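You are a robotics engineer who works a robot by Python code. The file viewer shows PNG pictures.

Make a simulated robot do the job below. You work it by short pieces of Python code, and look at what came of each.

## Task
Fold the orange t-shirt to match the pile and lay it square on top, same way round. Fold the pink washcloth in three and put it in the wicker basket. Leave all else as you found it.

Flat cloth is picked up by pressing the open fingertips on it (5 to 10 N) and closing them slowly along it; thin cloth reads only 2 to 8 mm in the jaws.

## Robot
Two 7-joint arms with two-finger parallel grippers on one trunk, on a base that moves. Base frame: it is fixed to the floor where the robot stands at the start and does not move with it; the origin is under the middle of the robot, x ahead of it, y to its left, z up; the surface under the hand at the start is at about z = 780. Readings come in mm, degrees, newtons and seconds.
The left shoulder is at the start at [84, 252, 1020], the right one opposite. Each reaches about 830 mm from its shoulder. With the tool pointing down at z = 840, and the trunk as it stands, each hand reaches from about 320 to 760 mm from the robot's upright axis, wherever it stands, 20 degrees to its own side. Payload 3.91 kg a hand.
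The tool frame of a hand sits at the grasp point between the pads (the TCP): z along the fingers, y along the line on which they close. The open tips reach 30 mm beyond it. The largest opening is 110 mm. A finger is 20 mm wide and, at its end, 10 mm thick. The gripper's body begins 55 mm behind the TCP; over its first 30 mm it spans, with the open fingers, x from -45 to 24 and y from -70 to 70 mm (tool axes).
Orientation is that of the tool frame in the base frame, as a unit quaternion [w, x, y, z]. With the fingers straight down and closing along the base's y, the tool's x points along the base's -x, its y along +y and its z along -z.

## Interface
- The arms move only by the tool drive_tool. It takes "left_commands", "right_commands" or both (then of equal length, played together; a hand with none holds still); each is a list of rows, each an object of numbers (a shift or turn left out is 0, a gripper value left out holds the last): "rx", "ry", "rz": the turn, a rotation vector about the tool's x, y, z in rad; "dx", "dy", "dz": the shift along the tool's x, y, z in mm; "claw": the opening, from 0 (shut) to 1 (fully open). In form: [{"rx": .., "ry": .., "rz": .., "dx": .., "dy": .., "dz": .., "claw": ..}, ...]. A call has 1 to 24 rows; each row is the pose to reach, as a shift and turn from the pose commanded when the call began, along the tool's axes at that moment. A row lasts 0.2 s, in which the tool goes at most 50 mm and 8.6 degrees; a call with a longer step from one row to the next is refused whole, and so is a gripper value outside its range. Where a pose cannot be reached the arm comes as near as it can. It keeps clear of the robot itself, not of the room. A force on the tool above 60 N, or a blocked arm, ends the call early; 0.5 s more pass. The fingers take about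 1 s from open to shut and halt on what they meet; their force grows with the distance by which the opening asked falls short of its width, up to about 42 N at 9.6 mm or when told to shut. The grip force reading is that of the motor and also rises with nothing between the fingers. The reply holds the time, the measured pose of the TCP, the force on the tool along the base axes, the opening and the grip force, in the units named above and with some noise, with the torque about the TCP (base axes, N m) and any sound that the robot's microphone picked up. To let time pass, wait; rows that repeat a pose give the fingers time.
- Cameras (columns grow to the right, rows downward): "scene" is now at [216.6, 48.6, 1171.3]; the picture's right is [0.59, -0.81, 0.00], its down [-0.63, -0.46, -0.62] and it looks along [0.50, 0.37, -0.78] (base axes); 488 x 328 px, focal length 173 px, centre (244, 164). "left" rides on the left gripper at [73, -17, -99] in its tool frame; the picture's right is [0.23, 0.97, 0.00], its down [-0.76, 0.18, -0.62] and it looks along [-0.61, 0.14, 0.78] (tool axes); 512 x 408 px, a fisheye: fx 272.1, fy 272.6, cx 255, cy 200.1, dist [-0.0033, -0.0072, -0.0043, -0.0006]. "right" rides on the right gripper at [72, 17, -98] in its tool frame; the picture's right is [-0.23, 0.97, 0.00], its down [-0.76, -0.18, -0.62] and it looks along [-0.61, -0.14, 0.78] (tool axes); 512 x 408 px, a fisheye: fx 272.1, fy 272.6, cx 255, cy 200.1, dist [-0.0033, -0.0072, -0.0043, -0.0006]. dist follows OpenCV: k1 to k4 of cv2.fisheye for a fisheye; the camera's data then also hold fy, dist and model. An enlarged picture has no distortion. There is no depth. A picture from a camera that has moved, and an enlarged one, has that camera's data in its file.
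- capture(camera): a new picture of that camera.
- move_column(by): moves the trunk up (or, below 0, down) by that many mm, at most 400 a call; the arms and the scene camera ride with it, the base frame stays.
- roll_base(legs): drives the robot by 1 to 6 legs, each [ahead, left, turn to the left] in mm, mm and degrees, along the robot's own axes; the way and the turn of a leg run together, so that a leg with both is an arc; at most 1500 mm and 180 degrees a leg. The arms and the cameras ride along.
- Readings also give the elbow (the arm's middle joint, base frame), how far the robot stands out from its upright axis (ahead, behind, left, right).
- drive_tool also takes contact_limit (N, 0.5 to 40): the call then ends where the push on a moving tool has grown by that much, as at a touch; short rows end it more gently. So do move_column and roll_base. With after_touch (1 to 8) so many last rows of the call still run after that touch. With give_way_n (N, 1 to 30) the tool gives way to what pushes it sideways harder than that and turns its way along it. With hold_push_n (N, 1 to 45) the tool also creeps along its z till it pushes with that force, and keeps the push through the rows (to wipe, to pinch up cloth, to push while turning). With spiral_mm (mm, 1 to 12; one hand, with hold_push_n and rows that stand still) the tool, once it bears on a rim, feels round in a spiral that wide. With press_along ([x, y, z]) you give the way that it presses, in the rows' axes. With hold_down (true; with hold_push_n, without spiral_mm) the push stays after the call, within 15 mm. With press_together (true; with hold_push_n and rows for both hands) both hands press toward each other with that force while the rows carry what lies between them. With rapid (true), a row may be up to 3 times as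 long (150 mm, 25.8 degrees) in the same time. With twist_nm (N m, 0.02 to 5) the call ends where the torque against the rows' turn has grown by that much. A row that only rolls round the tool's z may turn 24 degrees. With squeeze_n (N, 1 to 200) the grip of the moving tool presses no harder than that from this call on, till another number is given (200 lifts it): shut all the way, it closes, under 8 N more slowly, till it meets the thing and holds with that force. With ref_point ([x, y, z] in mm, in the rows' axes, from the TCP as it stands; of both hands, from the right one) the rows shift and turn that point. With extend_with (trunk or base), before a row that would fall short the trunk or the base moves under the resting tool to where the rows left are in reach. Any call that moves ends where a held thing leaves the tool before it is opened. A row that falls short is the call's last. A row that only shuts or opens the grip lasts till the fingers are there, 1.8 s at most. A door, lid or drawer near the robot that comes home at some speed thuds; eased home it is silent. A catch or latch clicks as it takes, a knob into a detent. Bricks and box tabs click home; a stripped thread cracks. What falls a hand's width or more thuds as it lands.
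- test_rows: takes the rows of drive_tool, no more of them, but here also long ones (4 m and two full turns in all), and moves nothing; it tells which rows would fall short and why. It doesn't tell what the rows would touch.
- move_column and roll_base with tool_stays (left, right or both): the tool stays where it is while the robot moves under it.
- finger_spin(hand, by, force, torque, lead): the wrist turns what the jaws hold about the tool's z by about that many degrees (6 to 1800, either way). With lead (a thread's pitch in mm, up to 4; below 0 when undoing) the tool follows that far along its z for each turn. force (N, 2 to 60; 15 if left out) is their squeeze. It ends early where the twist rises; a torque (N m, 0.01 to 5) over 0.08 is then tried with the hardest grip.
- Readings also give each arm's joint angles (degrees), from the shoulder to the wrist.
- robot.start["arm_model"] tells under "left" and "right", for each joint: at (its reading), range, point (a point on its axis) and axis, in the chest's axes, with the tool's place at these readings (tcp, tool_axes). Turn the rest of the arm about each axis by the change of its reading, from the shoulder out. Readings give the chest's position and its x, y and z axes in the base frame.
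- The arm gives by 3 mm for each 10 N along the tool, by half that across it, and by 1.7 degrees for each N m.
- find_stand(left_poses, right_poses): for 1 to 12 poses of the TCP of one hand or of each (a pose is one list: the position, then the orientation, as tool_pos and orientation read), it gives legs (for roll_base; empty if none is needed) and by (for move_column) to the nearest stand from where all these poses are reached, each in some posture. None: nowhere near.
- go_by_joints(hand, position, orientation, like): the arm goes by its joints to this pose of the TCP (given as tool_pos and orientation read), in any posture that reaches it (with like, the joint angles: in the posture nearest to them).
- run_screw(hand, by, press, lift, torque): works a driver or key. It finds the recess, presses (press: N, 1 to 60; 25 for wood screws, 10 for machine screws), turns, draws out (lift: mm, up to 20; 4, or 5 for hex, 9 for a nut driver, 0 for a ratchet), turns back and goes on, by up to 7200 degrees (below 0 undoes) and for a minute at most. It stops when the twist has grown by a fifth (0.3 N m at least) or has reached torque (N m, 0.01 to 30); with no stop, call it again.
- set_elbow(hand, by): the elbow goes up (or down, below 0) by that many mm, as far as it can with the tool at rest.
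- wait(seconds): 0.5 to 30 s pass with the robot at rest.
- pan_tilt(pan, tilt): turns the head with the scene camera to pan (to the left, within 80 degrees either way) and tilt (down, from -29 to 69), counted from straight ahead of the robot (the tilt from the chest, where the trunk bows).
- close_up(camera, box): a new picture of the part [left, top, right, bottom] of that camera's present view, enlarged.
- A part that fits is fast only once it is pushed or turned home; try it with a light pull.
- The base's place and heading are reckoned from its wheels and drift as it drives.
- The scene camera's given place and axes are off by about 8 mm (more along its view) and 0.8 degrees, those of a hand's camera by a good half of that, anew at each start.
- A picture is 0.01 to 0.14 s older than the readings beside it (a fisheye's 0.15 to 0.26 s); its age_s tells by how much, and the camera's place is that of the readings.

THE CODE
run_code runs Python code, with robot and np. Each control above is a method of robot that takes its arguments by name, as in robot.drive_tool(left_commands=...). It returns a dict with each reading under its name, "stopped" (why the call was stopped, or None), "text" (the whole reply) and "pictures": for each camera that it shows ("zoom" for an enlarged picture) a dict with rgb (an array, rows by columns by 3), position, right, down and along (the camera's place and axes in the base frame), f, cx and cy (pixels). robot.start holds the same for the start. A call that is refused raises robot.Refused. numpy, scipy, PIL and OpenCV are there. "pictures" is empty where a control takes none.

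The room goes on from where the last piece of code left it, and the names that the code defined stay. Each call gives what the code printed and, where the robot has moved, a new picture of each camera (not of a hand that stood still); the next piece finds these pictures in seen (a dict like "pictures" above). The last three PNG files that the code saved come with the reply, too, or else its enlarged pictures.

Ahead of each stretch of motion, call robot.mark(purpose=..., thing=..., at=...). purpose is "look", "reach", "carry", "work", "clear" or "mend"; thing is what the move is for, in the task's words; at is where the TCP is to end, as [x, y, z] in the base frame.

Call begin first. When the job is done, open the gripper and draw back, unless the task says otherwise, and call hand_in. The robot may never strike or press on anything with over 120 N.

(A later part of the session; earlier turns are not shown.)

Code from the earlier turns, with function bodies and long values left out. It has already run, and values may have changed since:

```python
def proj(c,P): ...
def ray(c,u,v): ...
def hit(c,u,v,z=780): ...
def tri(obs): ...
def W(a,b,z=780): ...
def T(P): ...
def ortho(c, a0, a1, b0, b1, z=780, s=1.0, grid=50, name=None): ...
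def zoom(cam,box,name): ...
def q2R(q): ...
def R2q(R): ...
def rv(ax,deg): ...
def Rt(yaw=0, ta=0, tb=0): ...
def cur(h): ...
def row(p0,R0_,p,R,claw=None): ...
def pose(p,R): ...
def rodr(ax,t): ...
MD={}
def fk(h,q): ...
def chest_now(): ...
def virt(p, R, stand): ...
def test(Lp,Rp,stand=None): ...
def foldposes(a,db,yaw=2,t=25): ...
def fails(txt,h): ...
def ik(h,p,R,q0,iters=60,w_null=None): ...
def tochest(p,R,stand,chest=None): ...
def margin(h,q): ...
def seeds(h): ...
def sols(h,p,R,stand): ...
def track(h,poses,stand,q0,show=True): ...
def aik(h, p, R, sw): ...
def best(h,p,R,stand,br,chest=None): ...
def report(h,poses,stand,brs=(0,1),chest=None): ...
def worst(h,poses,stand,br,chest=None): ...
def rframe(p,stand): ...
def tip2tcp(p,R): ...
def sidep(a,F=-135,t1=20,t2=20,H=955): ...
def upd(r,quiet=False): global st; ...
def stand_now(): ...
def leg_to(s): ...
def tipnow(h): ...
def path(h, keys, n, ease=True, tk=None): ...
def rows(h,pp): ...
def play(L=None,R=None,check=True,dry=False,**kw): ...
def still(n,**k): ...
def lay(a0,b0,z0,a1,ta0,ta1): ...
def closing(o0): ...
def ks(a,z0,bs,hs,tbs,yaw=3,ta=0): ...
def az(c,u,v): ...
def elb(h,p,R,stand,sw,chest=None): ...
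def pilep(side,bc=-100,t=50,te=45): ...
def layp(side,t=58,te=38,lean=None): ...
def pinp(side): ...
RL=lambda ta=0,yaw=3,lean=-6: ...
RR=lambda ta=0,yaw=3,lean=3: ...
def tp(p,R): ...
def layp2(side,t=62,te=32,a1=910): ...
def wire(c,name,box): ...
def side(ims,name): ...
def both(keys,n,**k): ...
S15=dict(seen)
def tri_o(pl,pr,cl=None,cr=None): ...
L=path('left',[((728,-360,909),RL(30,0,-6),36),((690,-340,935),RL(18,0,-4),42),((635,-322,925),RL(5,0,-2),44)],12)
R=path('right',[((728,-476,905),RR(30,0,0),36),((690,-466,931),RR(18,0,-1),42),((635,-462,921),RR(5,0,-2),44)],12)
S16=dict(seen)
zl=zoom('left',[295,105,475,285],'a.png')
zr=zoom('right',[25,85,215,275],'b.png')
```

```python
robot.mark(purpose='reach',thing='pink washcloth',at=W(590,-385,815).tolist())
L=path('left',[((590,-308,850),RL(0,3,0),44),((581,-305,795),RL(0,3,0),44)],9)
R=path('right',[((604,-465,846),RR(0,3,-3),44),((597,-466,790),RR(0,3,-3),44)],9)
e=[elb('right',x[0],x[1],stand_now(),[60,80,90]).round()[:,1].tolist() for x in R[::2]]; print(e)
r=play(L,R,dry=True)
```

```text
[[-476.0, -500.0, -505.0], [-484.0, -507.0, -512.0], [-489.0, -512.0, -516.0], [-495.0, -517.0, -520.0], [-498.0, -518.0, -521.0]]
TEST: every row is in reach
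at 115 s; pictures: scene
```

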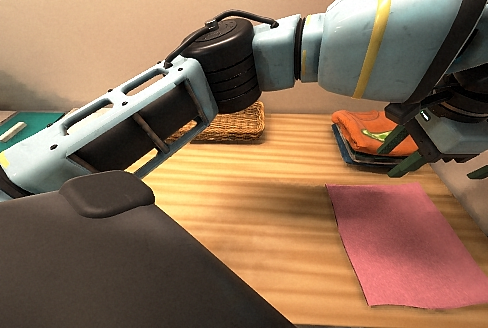

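```python
L=path('left',[((590,-312,850),RL(0,3,-2),44),((581,-311,795),RL(0,3,-3),44)],9)
R=path('right',[((604,-458,846),RR(0,3,-4),44),((596,-457,790),RR(0,3,-5),44)],9)
print([elb('right',x[0],x[1],stand_now(),[80]).round()[:,1].tolist() for x in R[::2]])
r=play(L,R)
if r:
    r=upd(robot.drive_tool(left_commands=still(6),right_commands=still(6),hold_push_n=7))
    robot.mark(purpose='work',thing='pink washcloth',at=W(590,-385,1000).tolist())
    r=upd(robot.drive_tool(left_commands=closing(44),right_commands=closing(44),hold_push_n=7))
```

```text
[[-500.0], [-506.0], [-511.0], [-515.0], [-517.0]]
stopped: None | t 116.9
left tip [ 581.1 -311.4  794.5] F [0.3, 0.0, 0.4] open 45.0 grip 0.0 q [120.0, 2.0, -85.0, 84.0, 84.0, -91.0, 29.0] elb [687. -10. 995.]
right tip [ 596.8 -456.3  789.3] F [0.2, -0.1, -0.1] open 43.5 grip 0.0 q [134.0, 31.0, -106.0, 88.0, -86.0, 81.0, 108.0] elb [ 302. -514. 1061.]
stopped: None | t 118.3
left tip [ 580.9 -312.   788.4] F [0.2, 0.0, 7.2] open 42.2 grip 1.2 q [120.0, 2.0, -86.0, 84.0, 83.0, -91.0, 29.0] elb [687. -10. 991.]
right tip [ 596.8 -457.   784.1] F [-0.9, 0.7, 6.8] open 43.5 grip 0.1 q [134.0, 31.0, -106.0, 87.0, -86.0, 80.0, 108.0] elb [ 303. -514. 1058.]
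stopped: None | t 129.3
left tip [ 580.2 -312.3  788.2] F [-0.6, -0.9, 7.8] open 4.5 grip 29.9 q [119.0, 2.0, -85.0, 84.0, 82.0, -91.0, 29.0] elb [687. -10. 990.]
right tip [ 596.8 -456.7  784.1] F [0.5, 0.5, 6.6] open 7.2 grip 4.0 q [134.0, 31.0, -106.0, 87.0, -86.0, 80.0, 108.0] elb [ 303. -514. 1058.]
at 129 s; pictures: scene, right, left
```

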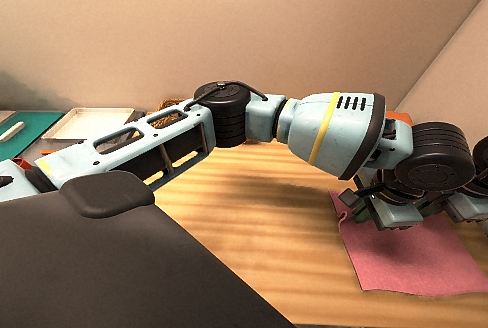

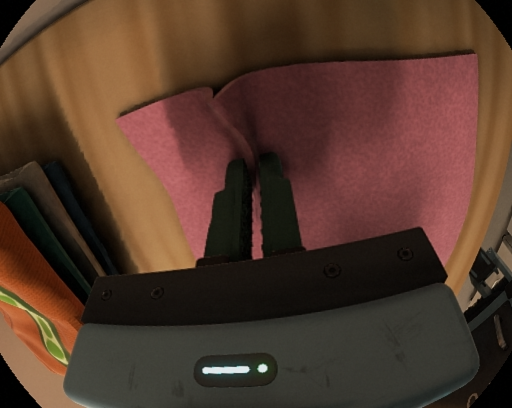

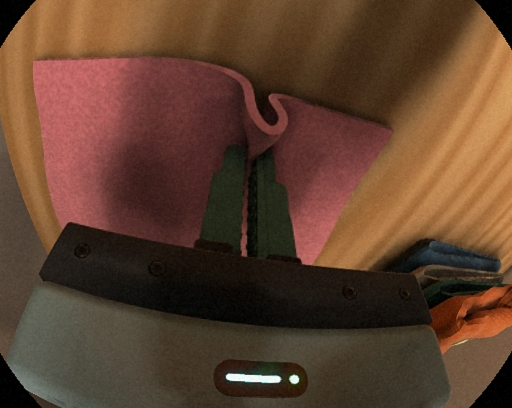

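```python
def wp(side,bc,af=600,bb=82):
    f=RL if side>0 else RR
    o=[(W(af+165,bc+73*side,945),f(20,0,0)),(W(af+20,bc+73*side,798),f(30,0,0)),(W(af+140,bc+85*side,786),f(0,0,0)),(W(af+80,bc+85*side,870),f(15,0,0)),(W(af+25,bc+85*side,805),f(35,0,0)),(W(af+42,bc+92*side,790),f(0,0,0)),(W(af+80,bc+92*side,890),f(0,0,0)),(W(880,bb+92*side,890),f(15,0,0)),(W(880,bb+92*side,800),f(12,0,0))]
    return [(tip2tcp(*x),x[1]) for x in o]
res=[]
for bc in (-40,20):
  for a0 in (190,215,240):
    for b0 in (-20,20,60):
        for hd in (-18,-12,-6,0,6):
            s=(a0,b0,hd)
            wl=round(worst('left',wp(1,bc),s,0)); wr=round(worst('right',wp(-1,bc),s,1))
            res.append((wl,wr,bc,s))
res.sort(key=lambda x:-min(x[:2]))
for x in res[:14]: print(x)
report('left',wp(1,res[0][2]),res[0][3],(0,)); report('right',wp(-1,res[0][2]),res[0][3],(1,))
```

```text
(5, 6, 20, (190, 60, -6))
(8, 4, -40, (190, 20, -6))
(8, 2, -40, (190, -20, 0))
(14, 2, -40, (190, 60, -6))
(6, 2, -40, (215, 60, -12))
(2, 2, 20, (215, 60, -6))
(10, 1, 20, (190, 60, 0))
(0, 4, -40, (215, 20, -12))
(5, 0, -40, (215, 20, -6))
(0, 4, 20, (190, 20, -6))
(5, 0, 20, (190, 20, 0))
(2, 0, 20, (215, -20, 6))
(13, -1, -40, (190, 20, 0))
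(-1, 2, -40, (215, -20, -6))
left branch 0
   [755.  93. 973.] 25 ([145.0, 26.0, -93.0, 99.0, 89.0, -89.0, -11.0], [605.0, 389.0, 1128.0], (52.0, 108.0))
   [605.  93. 824.] 8 ([161.0, 9.0, -128.0, 136.0, 69.0, -62.0, 45.0], [580.0, 302.0, 1204.0], (36.0, 104.0))
   [740. 105. 816.] 36 ([134.0, 25.0, -105.0, 94.0, 98.0, -78.0, -17.0], [622.0, 384.0, 1064.0], (32.0, 120.0))
   [672. 105. 899.] 26 ([140.0, 30.0, -96.0, 118.0, 88.0, -86.0, 3.0], [606.0, 413.0, 1099.0], (48.0, 108.0))
   [608. 105. 830.] 5 ([164.0, 8.0, -131.0, 139.0, 63.0, -63.0, 51.0], [570.0, 295.0, 1218.0], (36.0, 100.0))
   [642. 112. 820.] 28 ([140.0, 29.0, -110.0, 116.0, 98.0, -74.0, -1.0], [609.0, 407.0, 1093.0], (32.0, 116.0))
   [680. 112. 920.] 26 ([142.0, 30.0, -96.0, 106.0, 105.0, -89.0, -9.0], [604.0, 411.0, 1109.0], (48.0, 108.0))
   [872. 174. 919.] 31 ([137.0, 28.0, -95.0, 75.0, 88.0, -84.0, -37.0], [614.0, 400.0, 1081.0], (36.0, 132.0))
   [874. 174. 829.] 39 ([131.0, 27.0, -101.0, 74.0, 88.0, -76.0, -37.0], [621.0, 394.0, 1047.0], (40.0, 152.0))
right branch 1
   [755. -53. 973.] 16 ([132.0, 20.0, -77.0, 93.0, -101.0, 97.0, 156.0], [556.0, -319.0, 1069.0], (48.0, 116.0))
   [605. -53. 824.] 9 ([159.0, 14.0, -128.0, 135.0, -117.0, 59.0, -149.0], [523.0, -287.0, 1190.0], (36.0, 88.0))
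   [740. -65. 816.] 26 ([143.0, 14.0, -119.0, 86.0, -69.0, 68.0, 146.0], [557.0, -290.0, 1110.0], (32.0, 124.0))
   [672. -65. 899.] 6 ([115.0, 25.0, -68.0, 113.0, -107.0, 107.0, 166.0], [546.0, -345.0, 978.0], (48.0, 112.0))
   [608. -65. 830.] 6 ([162.0, 13.0, -131.0, 138.0, -124.0, 60.0, -142.0], [515.0, -282.0, 1204.0], (36.0, 88.0))
   [642. -72. 820.] 13 ([157.0, 17.0, -130.0, 111.0, -66.0, 54.0, 159.0], [524.0, -302.0, 1179.0], (28.0, 116.0))
   [680. -72. 920.] 17 ([151.0, 23.0, -108.0, 100.0, -67.0, 80.0, 155.0], [524.0, -335.0, 1151.0], (44.0, 108.0))
   [872. -10. 919.] 21 ([133.0, -2.0, -89.0, 47.0, -95.0, 85.0, 133.0], [579.0, -195.0, 1067.0], (28.0, 156.0))
   [874. -10. 829.] 20 ([123.0, -3.0, -88.0, 44.0, -100.0, 81.0, 131.0], [582.0, -187.0, 1015.0], (32.0, 156.0))
at 129 s; pictures: none, as the robot has not moved
```

```python
def best2(h,p,R,stand,br,sw=np.arange(56,97,4.)):
    pc,Rc,c,RC=tochest(p,R,stand); o=aik(h,pc,Rc,sw)
    if o is None: return -99
    Q=o[br].copy()
    if h=='right': Q[:,6]%=360
    r=MD[h]['rng']; return np.minimum(Q-r[:,0],r[:,1]-Q).min(1).max()
def worst2(h,poses,s,br): return round(min(best2(h,x[0],x[1],s,br) for x in poses))
res=[];res2=[];res3=[]
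for a0 in (60,100,140,180,210):
    for b0 in (20,60,100,140):
        for hd in (-30,-24,-18,-12,-6):
            s=(a0,b0,hd)
            kb=(worst2('left',wp(1,0)[7:],s,0),worst2('right',wp(-1,0)[7:],s,1)); res2.append((*kb,s))
            for bc in (-140,-80,-20):
                k=(worst2('left',wp(1,bc)[:7],s,0),worst2('right',wp(-1,bc)[:7],s,1)); res.append((*k,bc,s)); res3.append((min(k),min(kb),bc,s))
for rr in (res,res2,res3):
    rr.sort(key=lambda x:-min(x[:2])); print(rr[:10])
```

```text
[(25, 23, -140, (140, 140, -24)), (26, 22, -140, (140, 100, -18)), (22, 24, -140, (140, 140, -18)), (23, 22, -140, (180, 140, -30)), (25, 21, -140, (140, 100, -24)), (26, 21, -80, (140, 140, -18)), (23, 21, -140, (180, 140, -24)), (21, 21, -140, (210, 140, -30)), (27, 20, -80, (100, 140, -18)), (24, 20, -80, (140, 140, -24))]
[(32, 33, (210, 140, -6)), (31, 31, (210, 100, -6)), (32, 30, (180, 140, -6)), (32, 24, (180, 100, -6)), (31, 24, (210, 60, -6)), (30, 24, (210, 140, -12)), (30, 18, (210, 100, -12)), (31, 17, (180, 60, -6)), (31, 17, (210, 20, -6)), (31, 15, (180, 140, -12))]
[(10, 15, -140, (180, 140, -12)), (10, 10, -140, (210, 140, -18)), (7, 15, -80, (180, 140, -12)), (7, 10, -80, (210, 140, -18)), (5, 15, -20, (180, 140, -12)), (5, 24, -140, (210, 140, -12)), (4, 10, -20, (210, 140, -18)), (3, 24, -140, (180, 100, -6)), (2, 7, -140, (180, 20, -6)), (2, 17, -140, (180, 60, -6))]
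at 129 s; pictures: none, as the robot has not moved
```

```python
L=path('left',[((582,-310,850),RL(2,3,-3),0),((605,-300,952),RL(8,2,-3),0)],11)
R=path('right',[((598,-454.5,846),RR(2,3,-4),0),((619,-445,948),RR(8,2,-3),0)],11)
r=play(L,R)
```

```text
stopped: None | t 132.1
left tip [ 606.7 -301.2  948.5] F [0.2, -0.5, -0.3] open 4.0 grip 42.0 q [138.0, 1.0, -81.0, 80.0, 94.0, -102.0, 25.0] elb [ 677.   -7. 1100.]
right tip [ 618.9 -446.   943.8] F [-0.1, 0.0, -0.1] open 3.8 grip 42.4 q [146.0, 31.0, -98.0, 84.0, -77.0, 88.0, 106.0] elb [ 290. -505. 1125.]
at 132 s; pictures: scene, right, left
```

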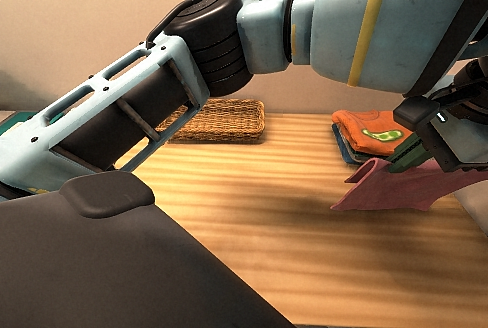

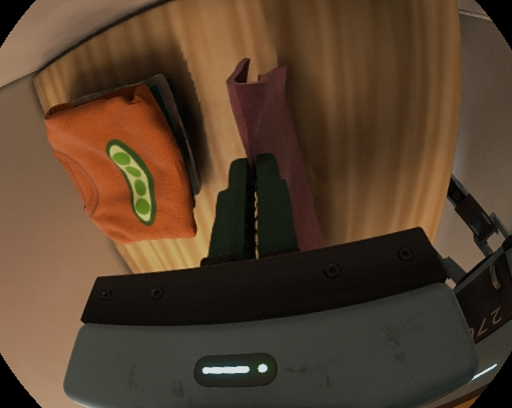

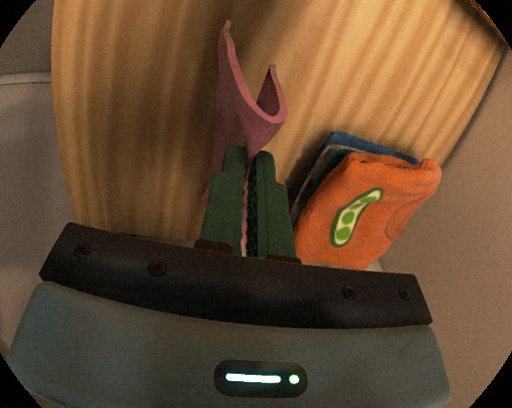

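```python
S17=dict(seen)
side([ortho(S17['left'],690,970,-540,-290,z=868,s=2.3,grid=20),ortho(S17['right'],690,970,-540,-290,z=866,s=2.3,grid=20)],'a.png')
r=upd(robot.roll_base(legs=[leg_to((135,95,-18))])); print(stand_now())
```

```text
stopped: None | t 135.6
left tip [ 603.2 -109.7  948.6] F [0.3, -0.4, -0.2] open 4.0 grip 42.1 q [138.0, 1.0, -81.0, 80.0, 93.0, -102.0, 25.0] elb [ 590.  192. 1100.]
right tip [ 655.9 -244.9  943.4] F [-0.1, 0.2, -0.3] open 3.8 grip 41.9 q [146.0, 31.0, -98.0, 84.0, -77.0, 88.0, 106.0] elb [ 356. -393. 1125.]
(np.float64(131.29373792736553), np.float64(97.55493007050062), np.float64(-17.900000000000002))
at 136 s; pictures: scene, right, left, a.png
```

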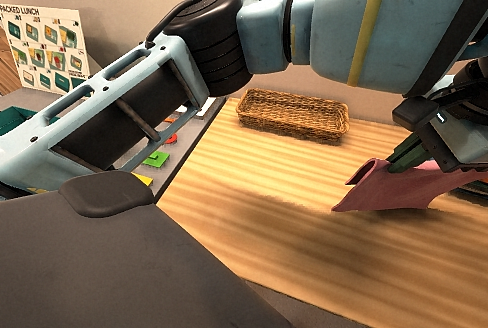

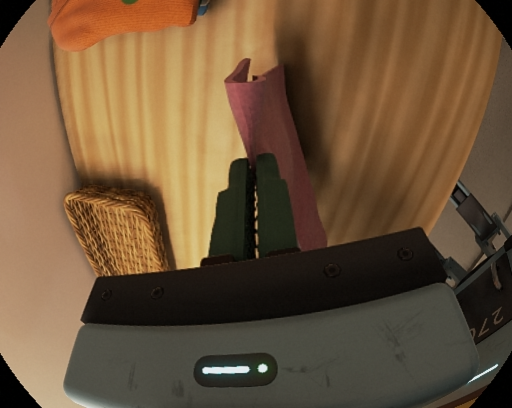

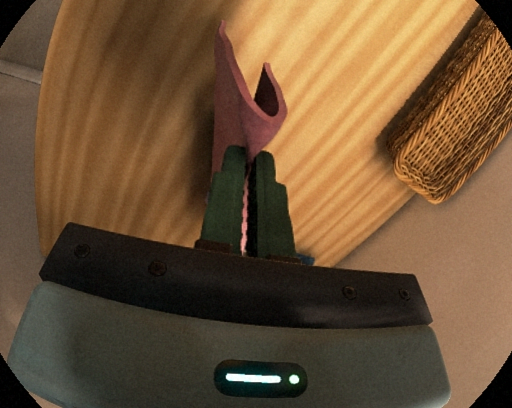

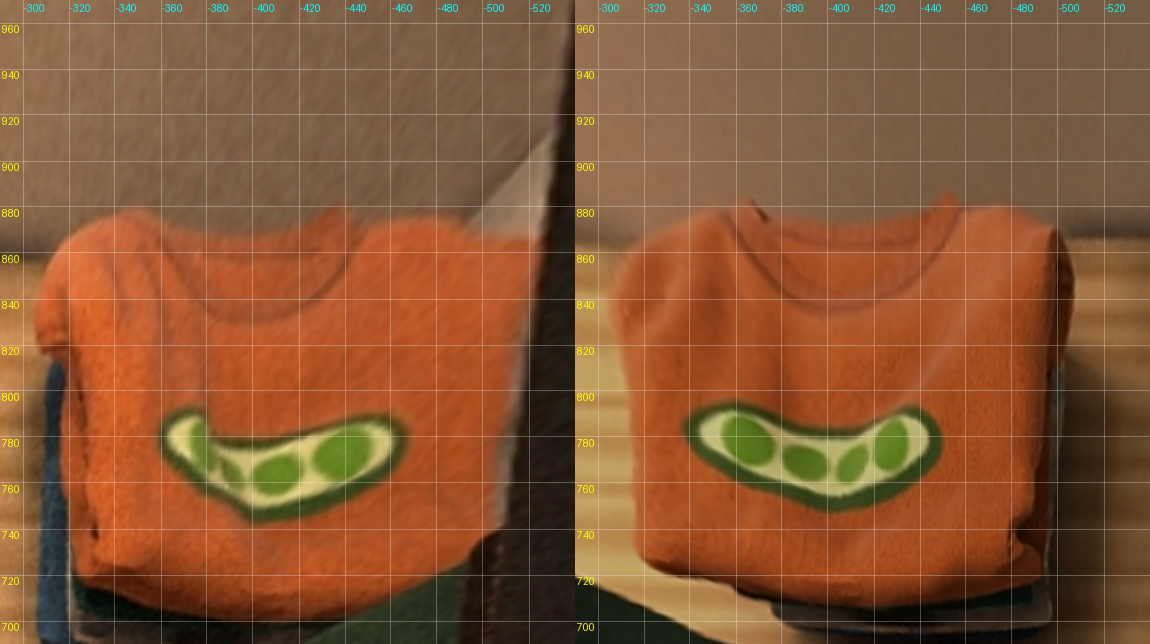

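```python
def both2(keys,n,half=72.5,**k):
    L=path('left',[((a-4,b+half,z+2.5),RL(t,0,-2),o) for a,b,z,t,o in keys],n,**k)
    R=path('right',[((a+4,b-half,z-2.5),RR(t,0,-1),o) for a,b,z,t,o in keys],n,**k)
    return L,R
robot.mark(purpose='work',thing='pink washcloth',at=W(590,-130,822).tolist())
L,R=both2([(720,-142,948,16,None),(768,-130,940,22,None)],9)
r=play(L,R)
if r:
    L,R=both2([(755,-130,926,23,None),(718,-130,912,25,None),(668,-130,872,28,None),(628,-130,828,31,None),(604,-130,799,33,None)],17)
    r=play(L,R)
```

```text
stopped: None | t 138.5
left tip [763.9 -56.4 942.2] F [0.3, 0.0, 0.0] open 4.0 grip 42.0 q [138.0, 11.0, -87.0, 74.0, 79.0, -93.0, -10.0] elb [ 607.  246. 1093.]
right tip [ 771.5 -202.   937.6] F [0.2, -0.2, -0.1] open 3.8 grip 41.7 q [142.0, 17.0, -98.0, 66.0, -86.0, 76.0, 122.0] elb [ 411. -329. 1112.]
stopped: None | t 142.6
left tip [599.9 -57.9 802.1] F [0.5, -0.1, 0.3] open 4.0 grip 42.3 q [128.0, 8.0, -99.0, 111.0, 61.0, -97.0, 32.0] elb [ 610.  224. 1035.]
right tip [ 608.6 -203.6  795.9] F [0.3, -0.2, 0.3] open 3.5 grip 41.6 q [135.0, 43.0, -110.0, 123.0, -123.0, 63.0, 162.0] elb [ 317. -444. 1057.]
at 143 s; pictures: scene, right, left
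```

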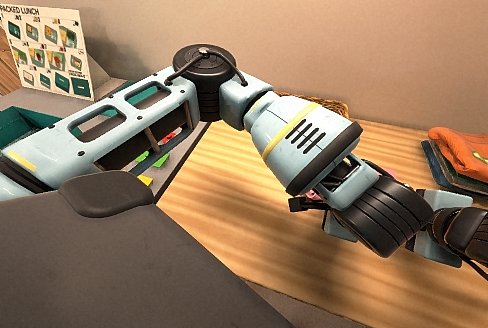

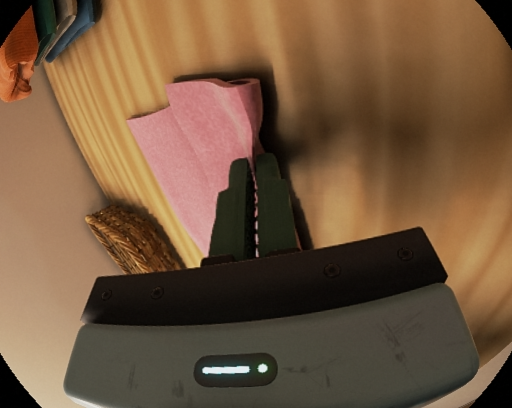

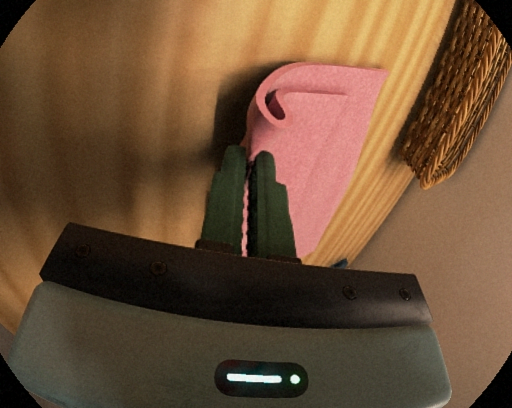

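```python
robot.mark(purpose='clear',thing='pink washcloth',at=W(585,-130,860).tolist())
r=upd(robot.drive_tool(left_commands=still(1,claw=30/110),right_commands=still(1,claw=30/110)),True)
robot.mark(purpose='reach',thing='pink washcloth',at=W(720,-130,816).tolist())
L=path('left',[((585,-57,832),RL(26,0,-2),32),((625,-52,862),RL(12,0,-1),36),((712,-47,835),RL(0,0,0),36)],15)
R=path('right',[((593,-203,827),RR(26,0,-1),32),((633,-208,857),RR(12,0,0),36),((720,-213,830),RR(0,0,0),36)],15)
r=play(L,R)
```

```text
stopped: None | t 146.8
left tip [711.5 -46.4 835.3] F [0.1, 0.0, 0.2] open 36.0 grip 0.1 q [126.0, 12.0, -85.0, 71.0, 89.0, -95.0, -12.0] elb [ 616.  246. 1027.]
right tip [ 720.2 -212.9  830.3] F [0.3, 0.3, -0.2] open 35.5 grip 0.0 q [134.0, 14.0, -104.0, 58.0, -76.0, 85.0, 115.0] elb [ 429. -316. 1068.]
at 147 s; pictures: scene, right, left
```

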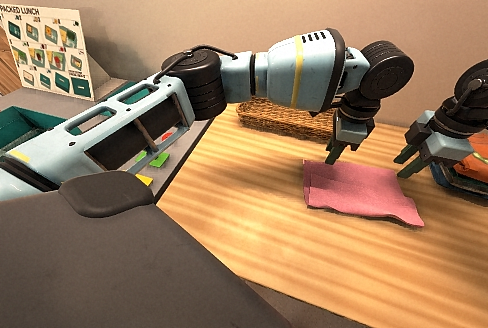

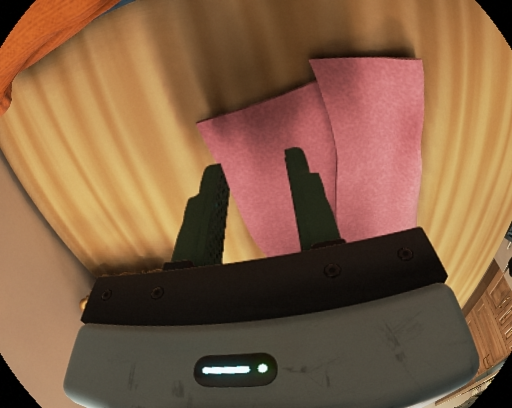

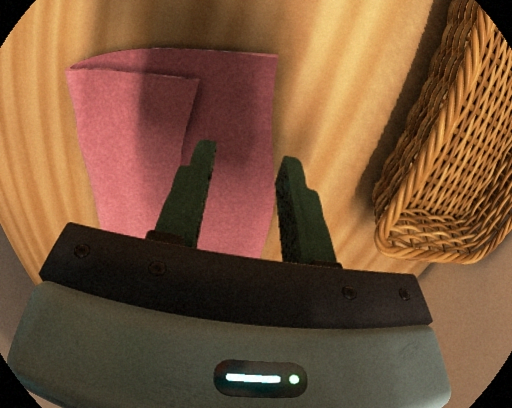

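```python
S18=dict(seen)
side([ortho(S18['left'],540,790,-300,30,z=790,s=1.9,grid=20),ortho(S18['right'],540,790,-300,30,z=785,s=1.9,grid=20)],'a.png')
z=zoom('scene',[285,140,445,245],'b.png')
ortho(S18['scene'],540,790,-300,30,z=784,s=2.5,grid=20,name='c.png')
```

```text
at 147 s; pictures: a.png, b.png, c.png
```

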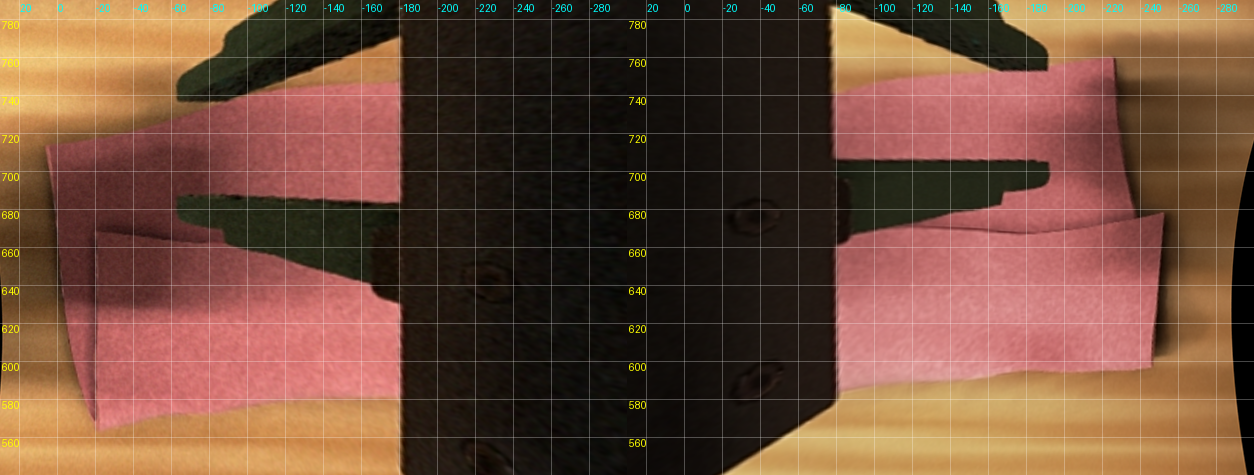

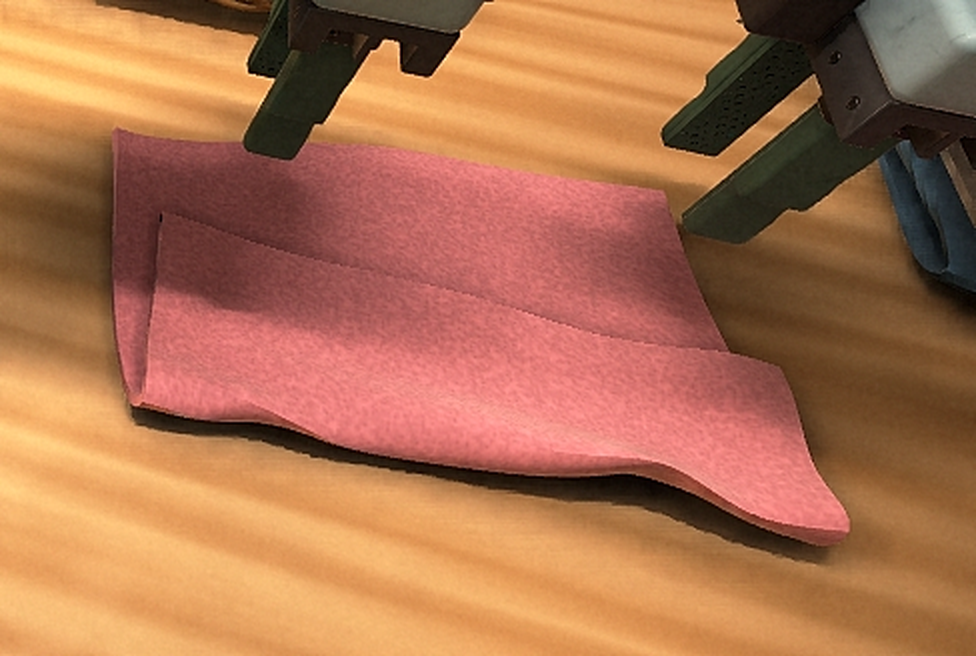

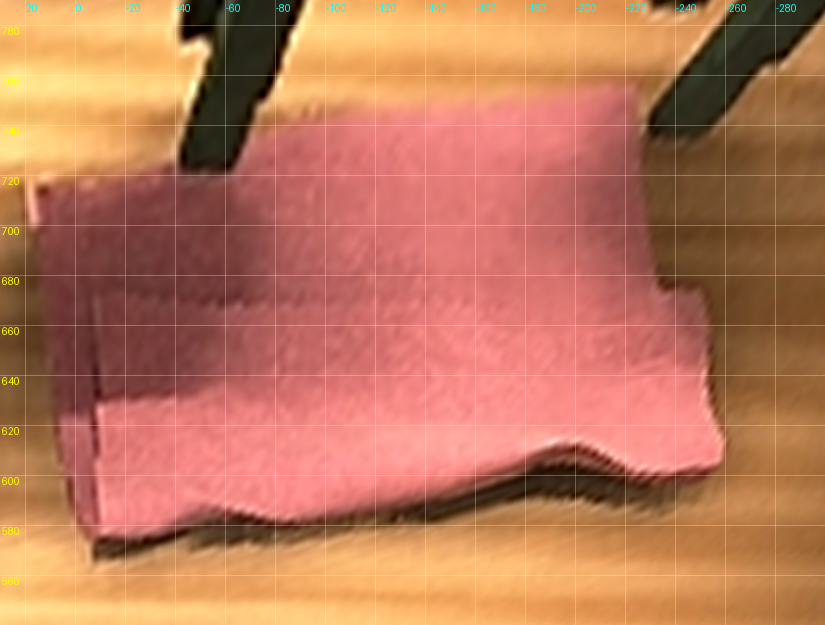

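```python
L=path('left',[((705,-34,794),RL(0,11,0),30)],5)
R=path('right',[((732,-196,789),RR(0,8,0),30)],5)
r=play(L,R)
if r:
    r=upd(robot.drive_tool(left_commands=still(6),right_commands=still(6),hold_push_n=7))
```

```text
stopped: None | t 148.4
left tip [705.6 -34.5 794.2] F [0.3, 0.0, -0.3] open 30.0 grip 0.1 q [122.0, 14.0, -86.0, 76.0, 86.0, -92.0, 0.0] elb [ 619.  262. 1003.]
right tip [ 731.9 -196.2  789.2] F [0.2, 0.0, -0.1] open 29.5 grip 0.1 q [130.0, 10.0, -104.0, 54.0, -78.0, 82.0, 106.0] elb [ 441. -296. 1043.]
stopped: None | t 149.8
left tip [705.6 -34.7 788.9] F [-0.5, 0.7, 7.8] open 30.0 grip 0.0 q [121.0, 14.0, -86.0, 76.0, 86.0, -92.0, -0.0] elb [ 618.  262. 1000.]
right tip [ 731.6 -196.1  783.8] F [0.8, 0.0, 7.0] open 29.5 grip 0.1 q [130.0, 10.0, -105.0, 54.0, -78.0, 82.0, 106.0] elb [ 441. -296. 1040.]
at 150 s; pictures: scene, right, left
```

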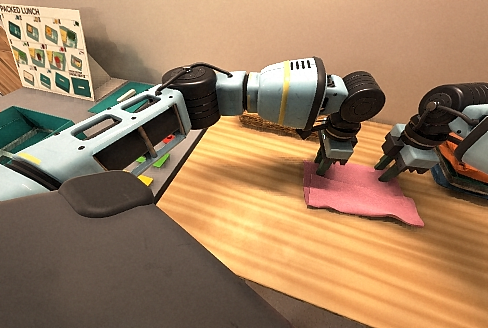

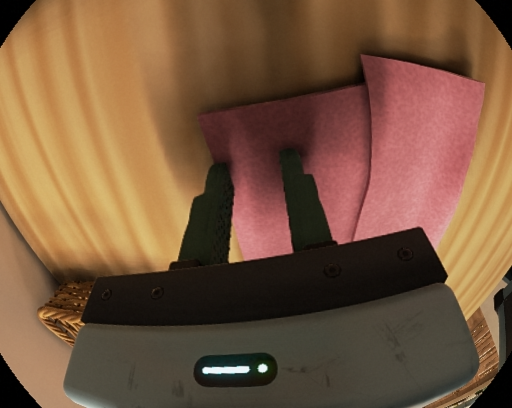

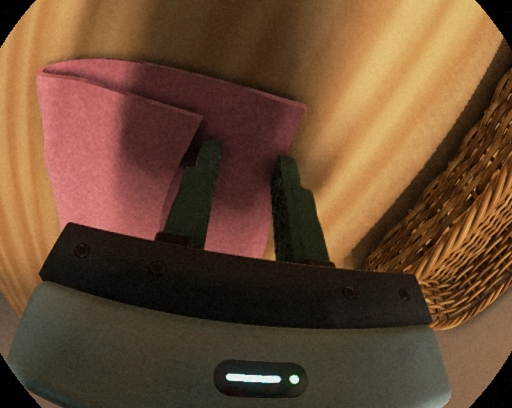

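```python
robot.mark(purpose='mend',thing='pink washcloth',at=W(630,-115,1045).tolist())
cl=[dict(dx=0.,dy=0.,dz=0.,claw=o/110) for o in (22,14,0)]
r=upd(robot.drive_tool(left_commands=cl,right_commands=cl,hold_push_n=7))
zl=zoom('left',[180,70,320,210],'a.png'); zr=zoom('right',[180,70,320,210],'b.png')
```

```text
stopped: None | t 155.8
left tip [704.1 -35.6 790. ] F [0.7, -1.7, 6.7] open 3.8 grip 42.3 q [121.0, 14.0, -86.0, 76.0, 86.0, -92.0, 0.0] elb [ 618.  262. 1000.]
right tip [ 731.4 -195.7  784.1] F [-1.9, -0.9, 6.7] open 5.5 grip 4.9 q [130.0, 10.0, -105.0, 53.0, -78.0, 82.0, 106.0] elb [ 443. -294. 1040.]
at 156 s; pictures: scene, right, left, a.png, b.png
```

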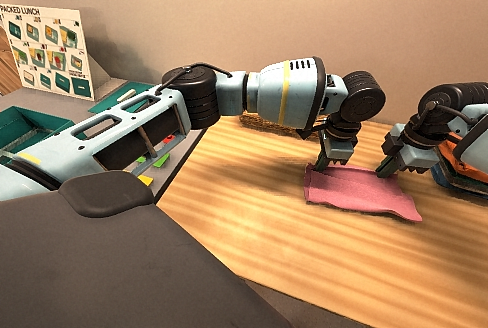

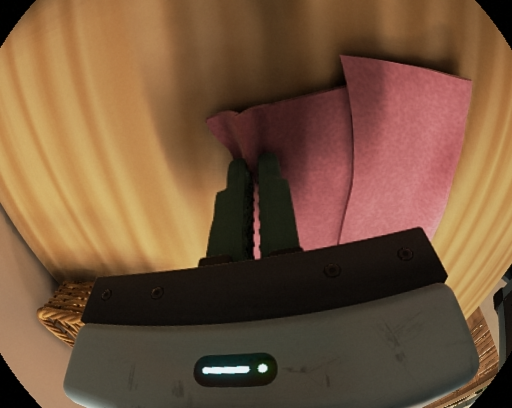

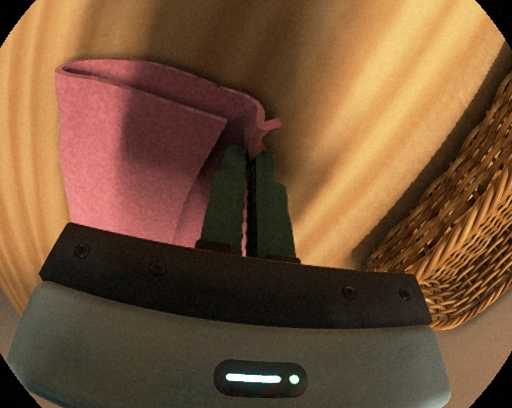

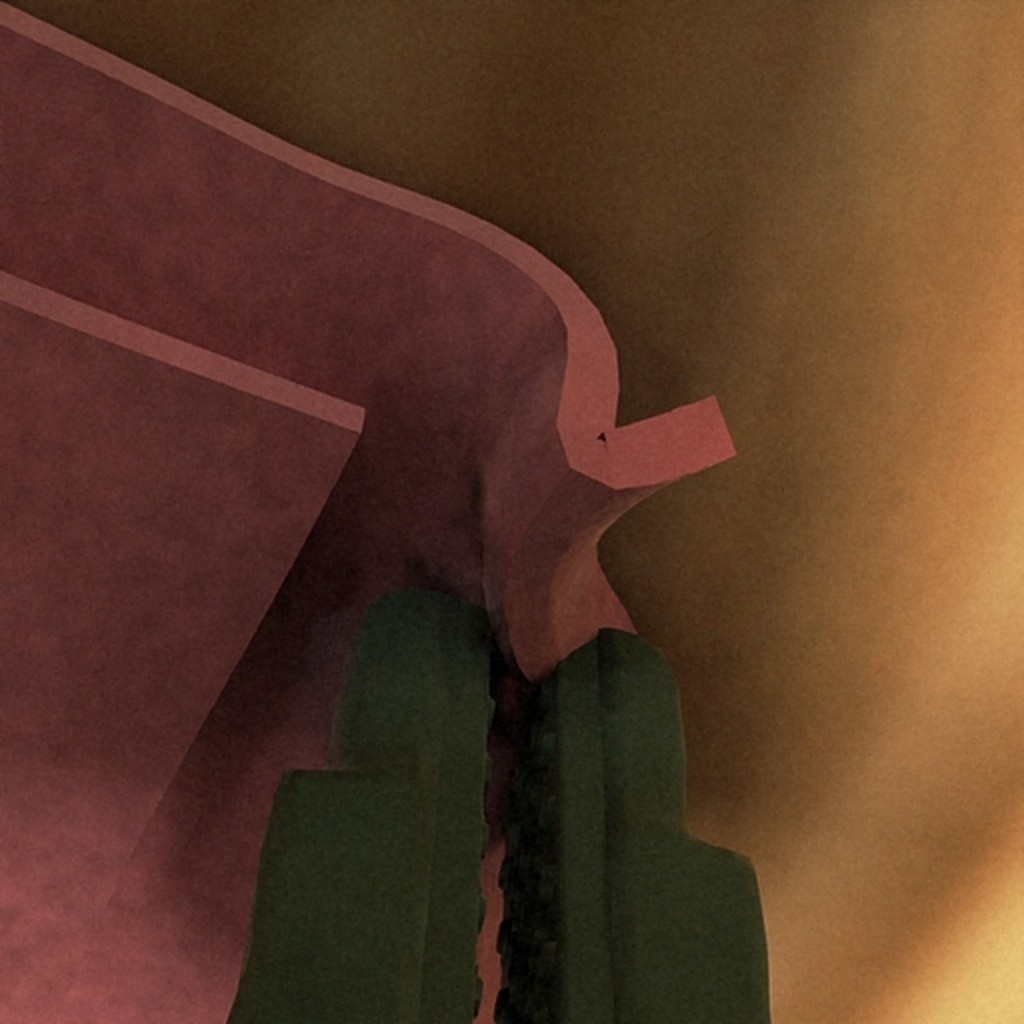

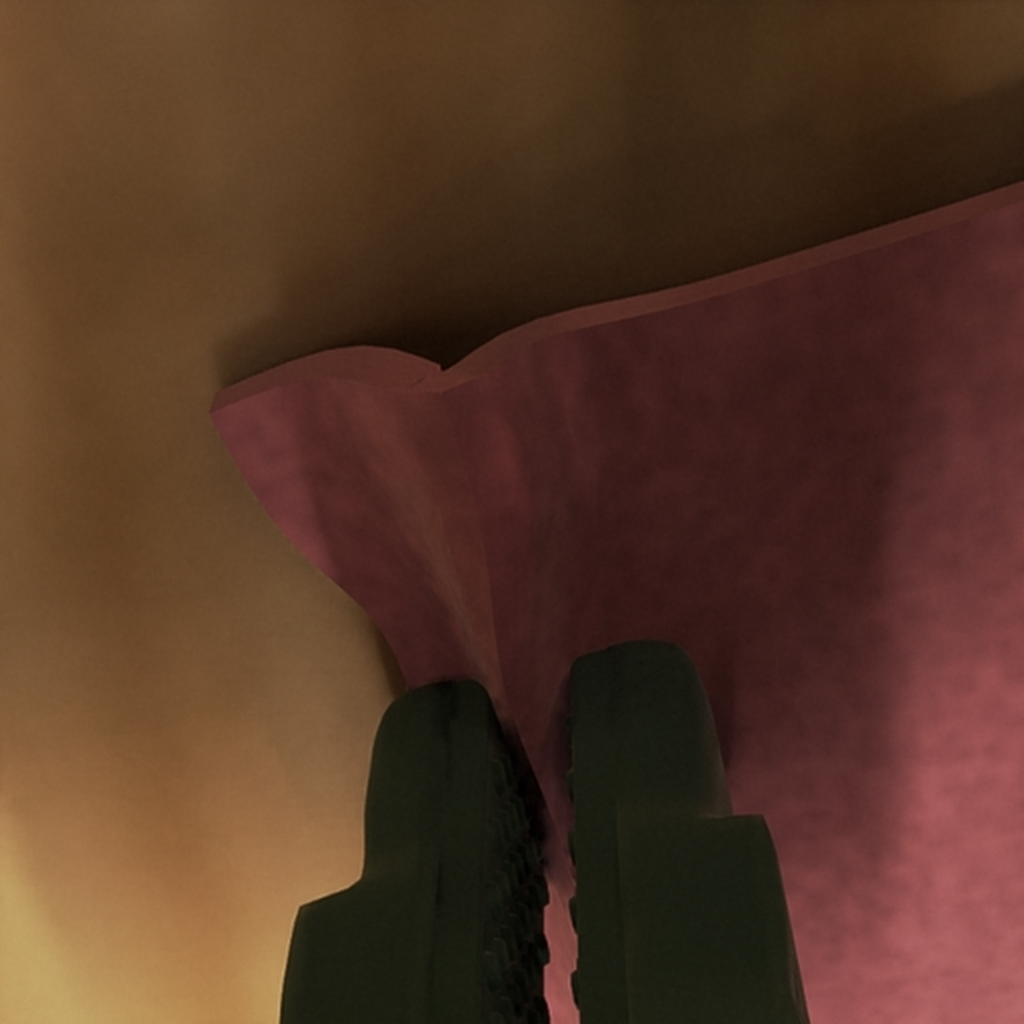

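```python
L=path('left',[((700,-35,815),RL(0,11,0),0),((665,-34,915),RL(0,6,0),0),((630,-34,1022),RL(0,0,0),0)],17)
R=path('right',[((726,-195.5,809),RR(0,8,0),0),((680,-196,909),RR(0,4,0),0),((630,-196.5,1016.5),RR(0,0,0),0)],17)
L=[(p,r_,0.) for p,r_,_ in L]; R=[(p,r_,0.) for p,r_,_ in R]
r=play(L,R)
zs=zoom('scene',[270,70,488,250],'c.png')
```

```text
stopped: None | t 159.7
left tip [ 632.   -34.9 1017. ] F [0.1, -0.1, -0.4] open 3.8 grip 42.1 q [148.0, 12.0, -84.0, 78.0, 110.0, -105.0, -2.0] elb [ 591.  258. 1151.]
right tip [ 629.6 -197.2 1011. ] F [0.0, 0.1, -0.5] open 5.2 grip 4.5 q [152.0, 23.0, -96.0, 77.0, -66.0, 100.0, 126.0] elb [ 372. -353. 1163.]
at 160 s; pictures: scene, right, left, c.png
```

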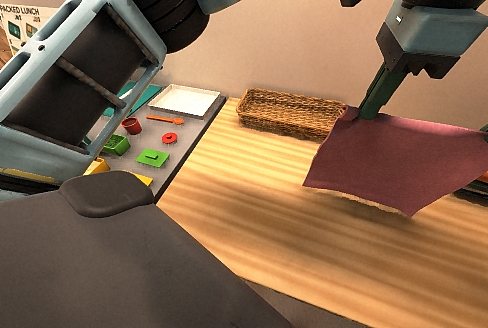

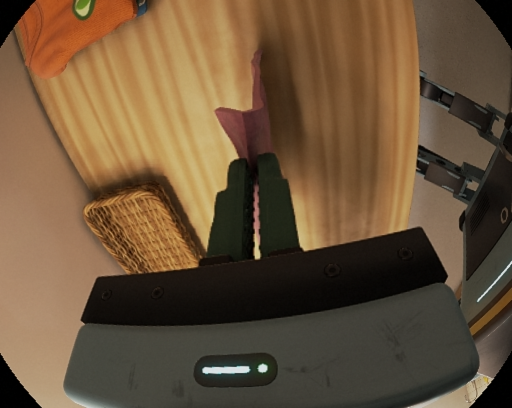

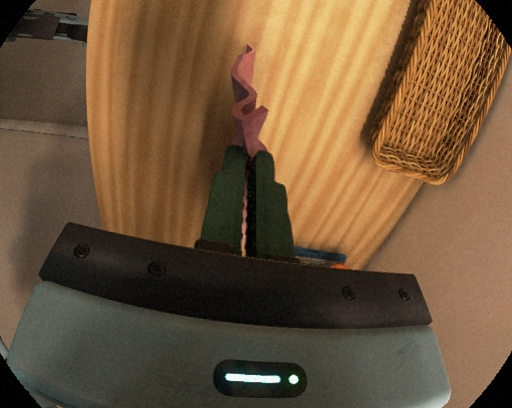

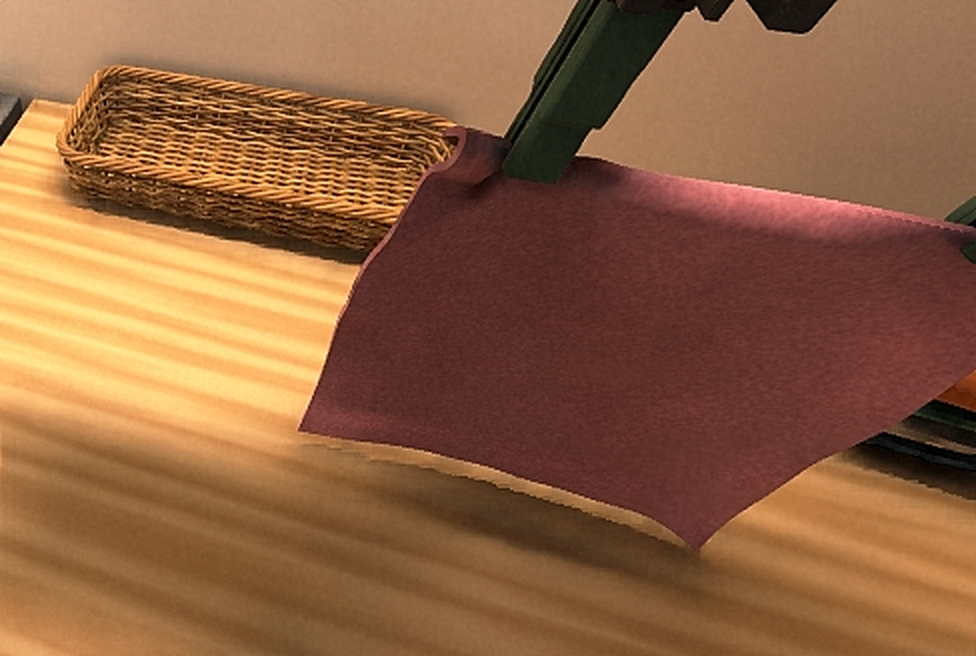

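```python
S19=dict(seen)
for n,o in dict(L=[(zs,299/2,431/2),(S19['left'],252,44)],R=[(zs,698/2,549/2),(S19['right'],259,47)]).items():
    P,e=tri(o); print(n,T(P).round(),np.round(e,1))
for z in (790,800): print(T(hit(S19['left'],252,44,z+5)).round(),T(hit(S19['right'],259,47,z)).round())
```

```text
L [619.   5. 780.] [2.8 2.8]
R [ 615. -234.  783.] [5.7 5.7]
[618.   4. 795.] [ 619. -231.  790.]
[618.   5. 805.] [ 619. -232.  800.]
at 160 s; pictures: none, as the robot has not moved
```

```python
ZL,ZR=786.5,781.5
def both3(keys,n,bc=-116,half=81,**k):
    L=path('left',[((a,bc+half,ZL+h),RL(t,0,0),None) for a,h,t in keys],n,**k)
    R=path('right',[((a,bc-half,ZR+h),RR(t,0,0),None) for a,h,t in keys],n,**k)
    return L,R
robot.mark(purpose='work',thing='pink washcloth',at=W(666,-116,828).tolist())
L,R=both3([(645,206,0),(675,173,0),(702,141,0),(664,103,0),(624,62,0)],24)
r=play(L,R)
zl=zoom('left',[170,20,350,200],'a.png'); zr=zoom('right',[160,20,340,200],'b.png'); zs=zoom('scene',[280,130,450,250],'c.png')
```

```text
stopped: None | t 165.7
left tip [623.8 -33.9 848.8] F [0.5, -0.3, 0.1] open 3.8 grip 41.4 q [134.0, 16.0, -92.0, 93.0, 98.0, -90.0, 4.0] elb [ 617.  274. 1067.]
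right tip [ 624.2 -196.3  843.8] F [0.1, 0.5, -0.3] open 5.2 grip 4.8 q [140.0, 28.0, -104.0, 91.0, -77.0, 84.0, 133.0] elb [ 379. -383. 1091.]
at 166 s; pictures: scene, right, left, a.png, b.png, c.png
```

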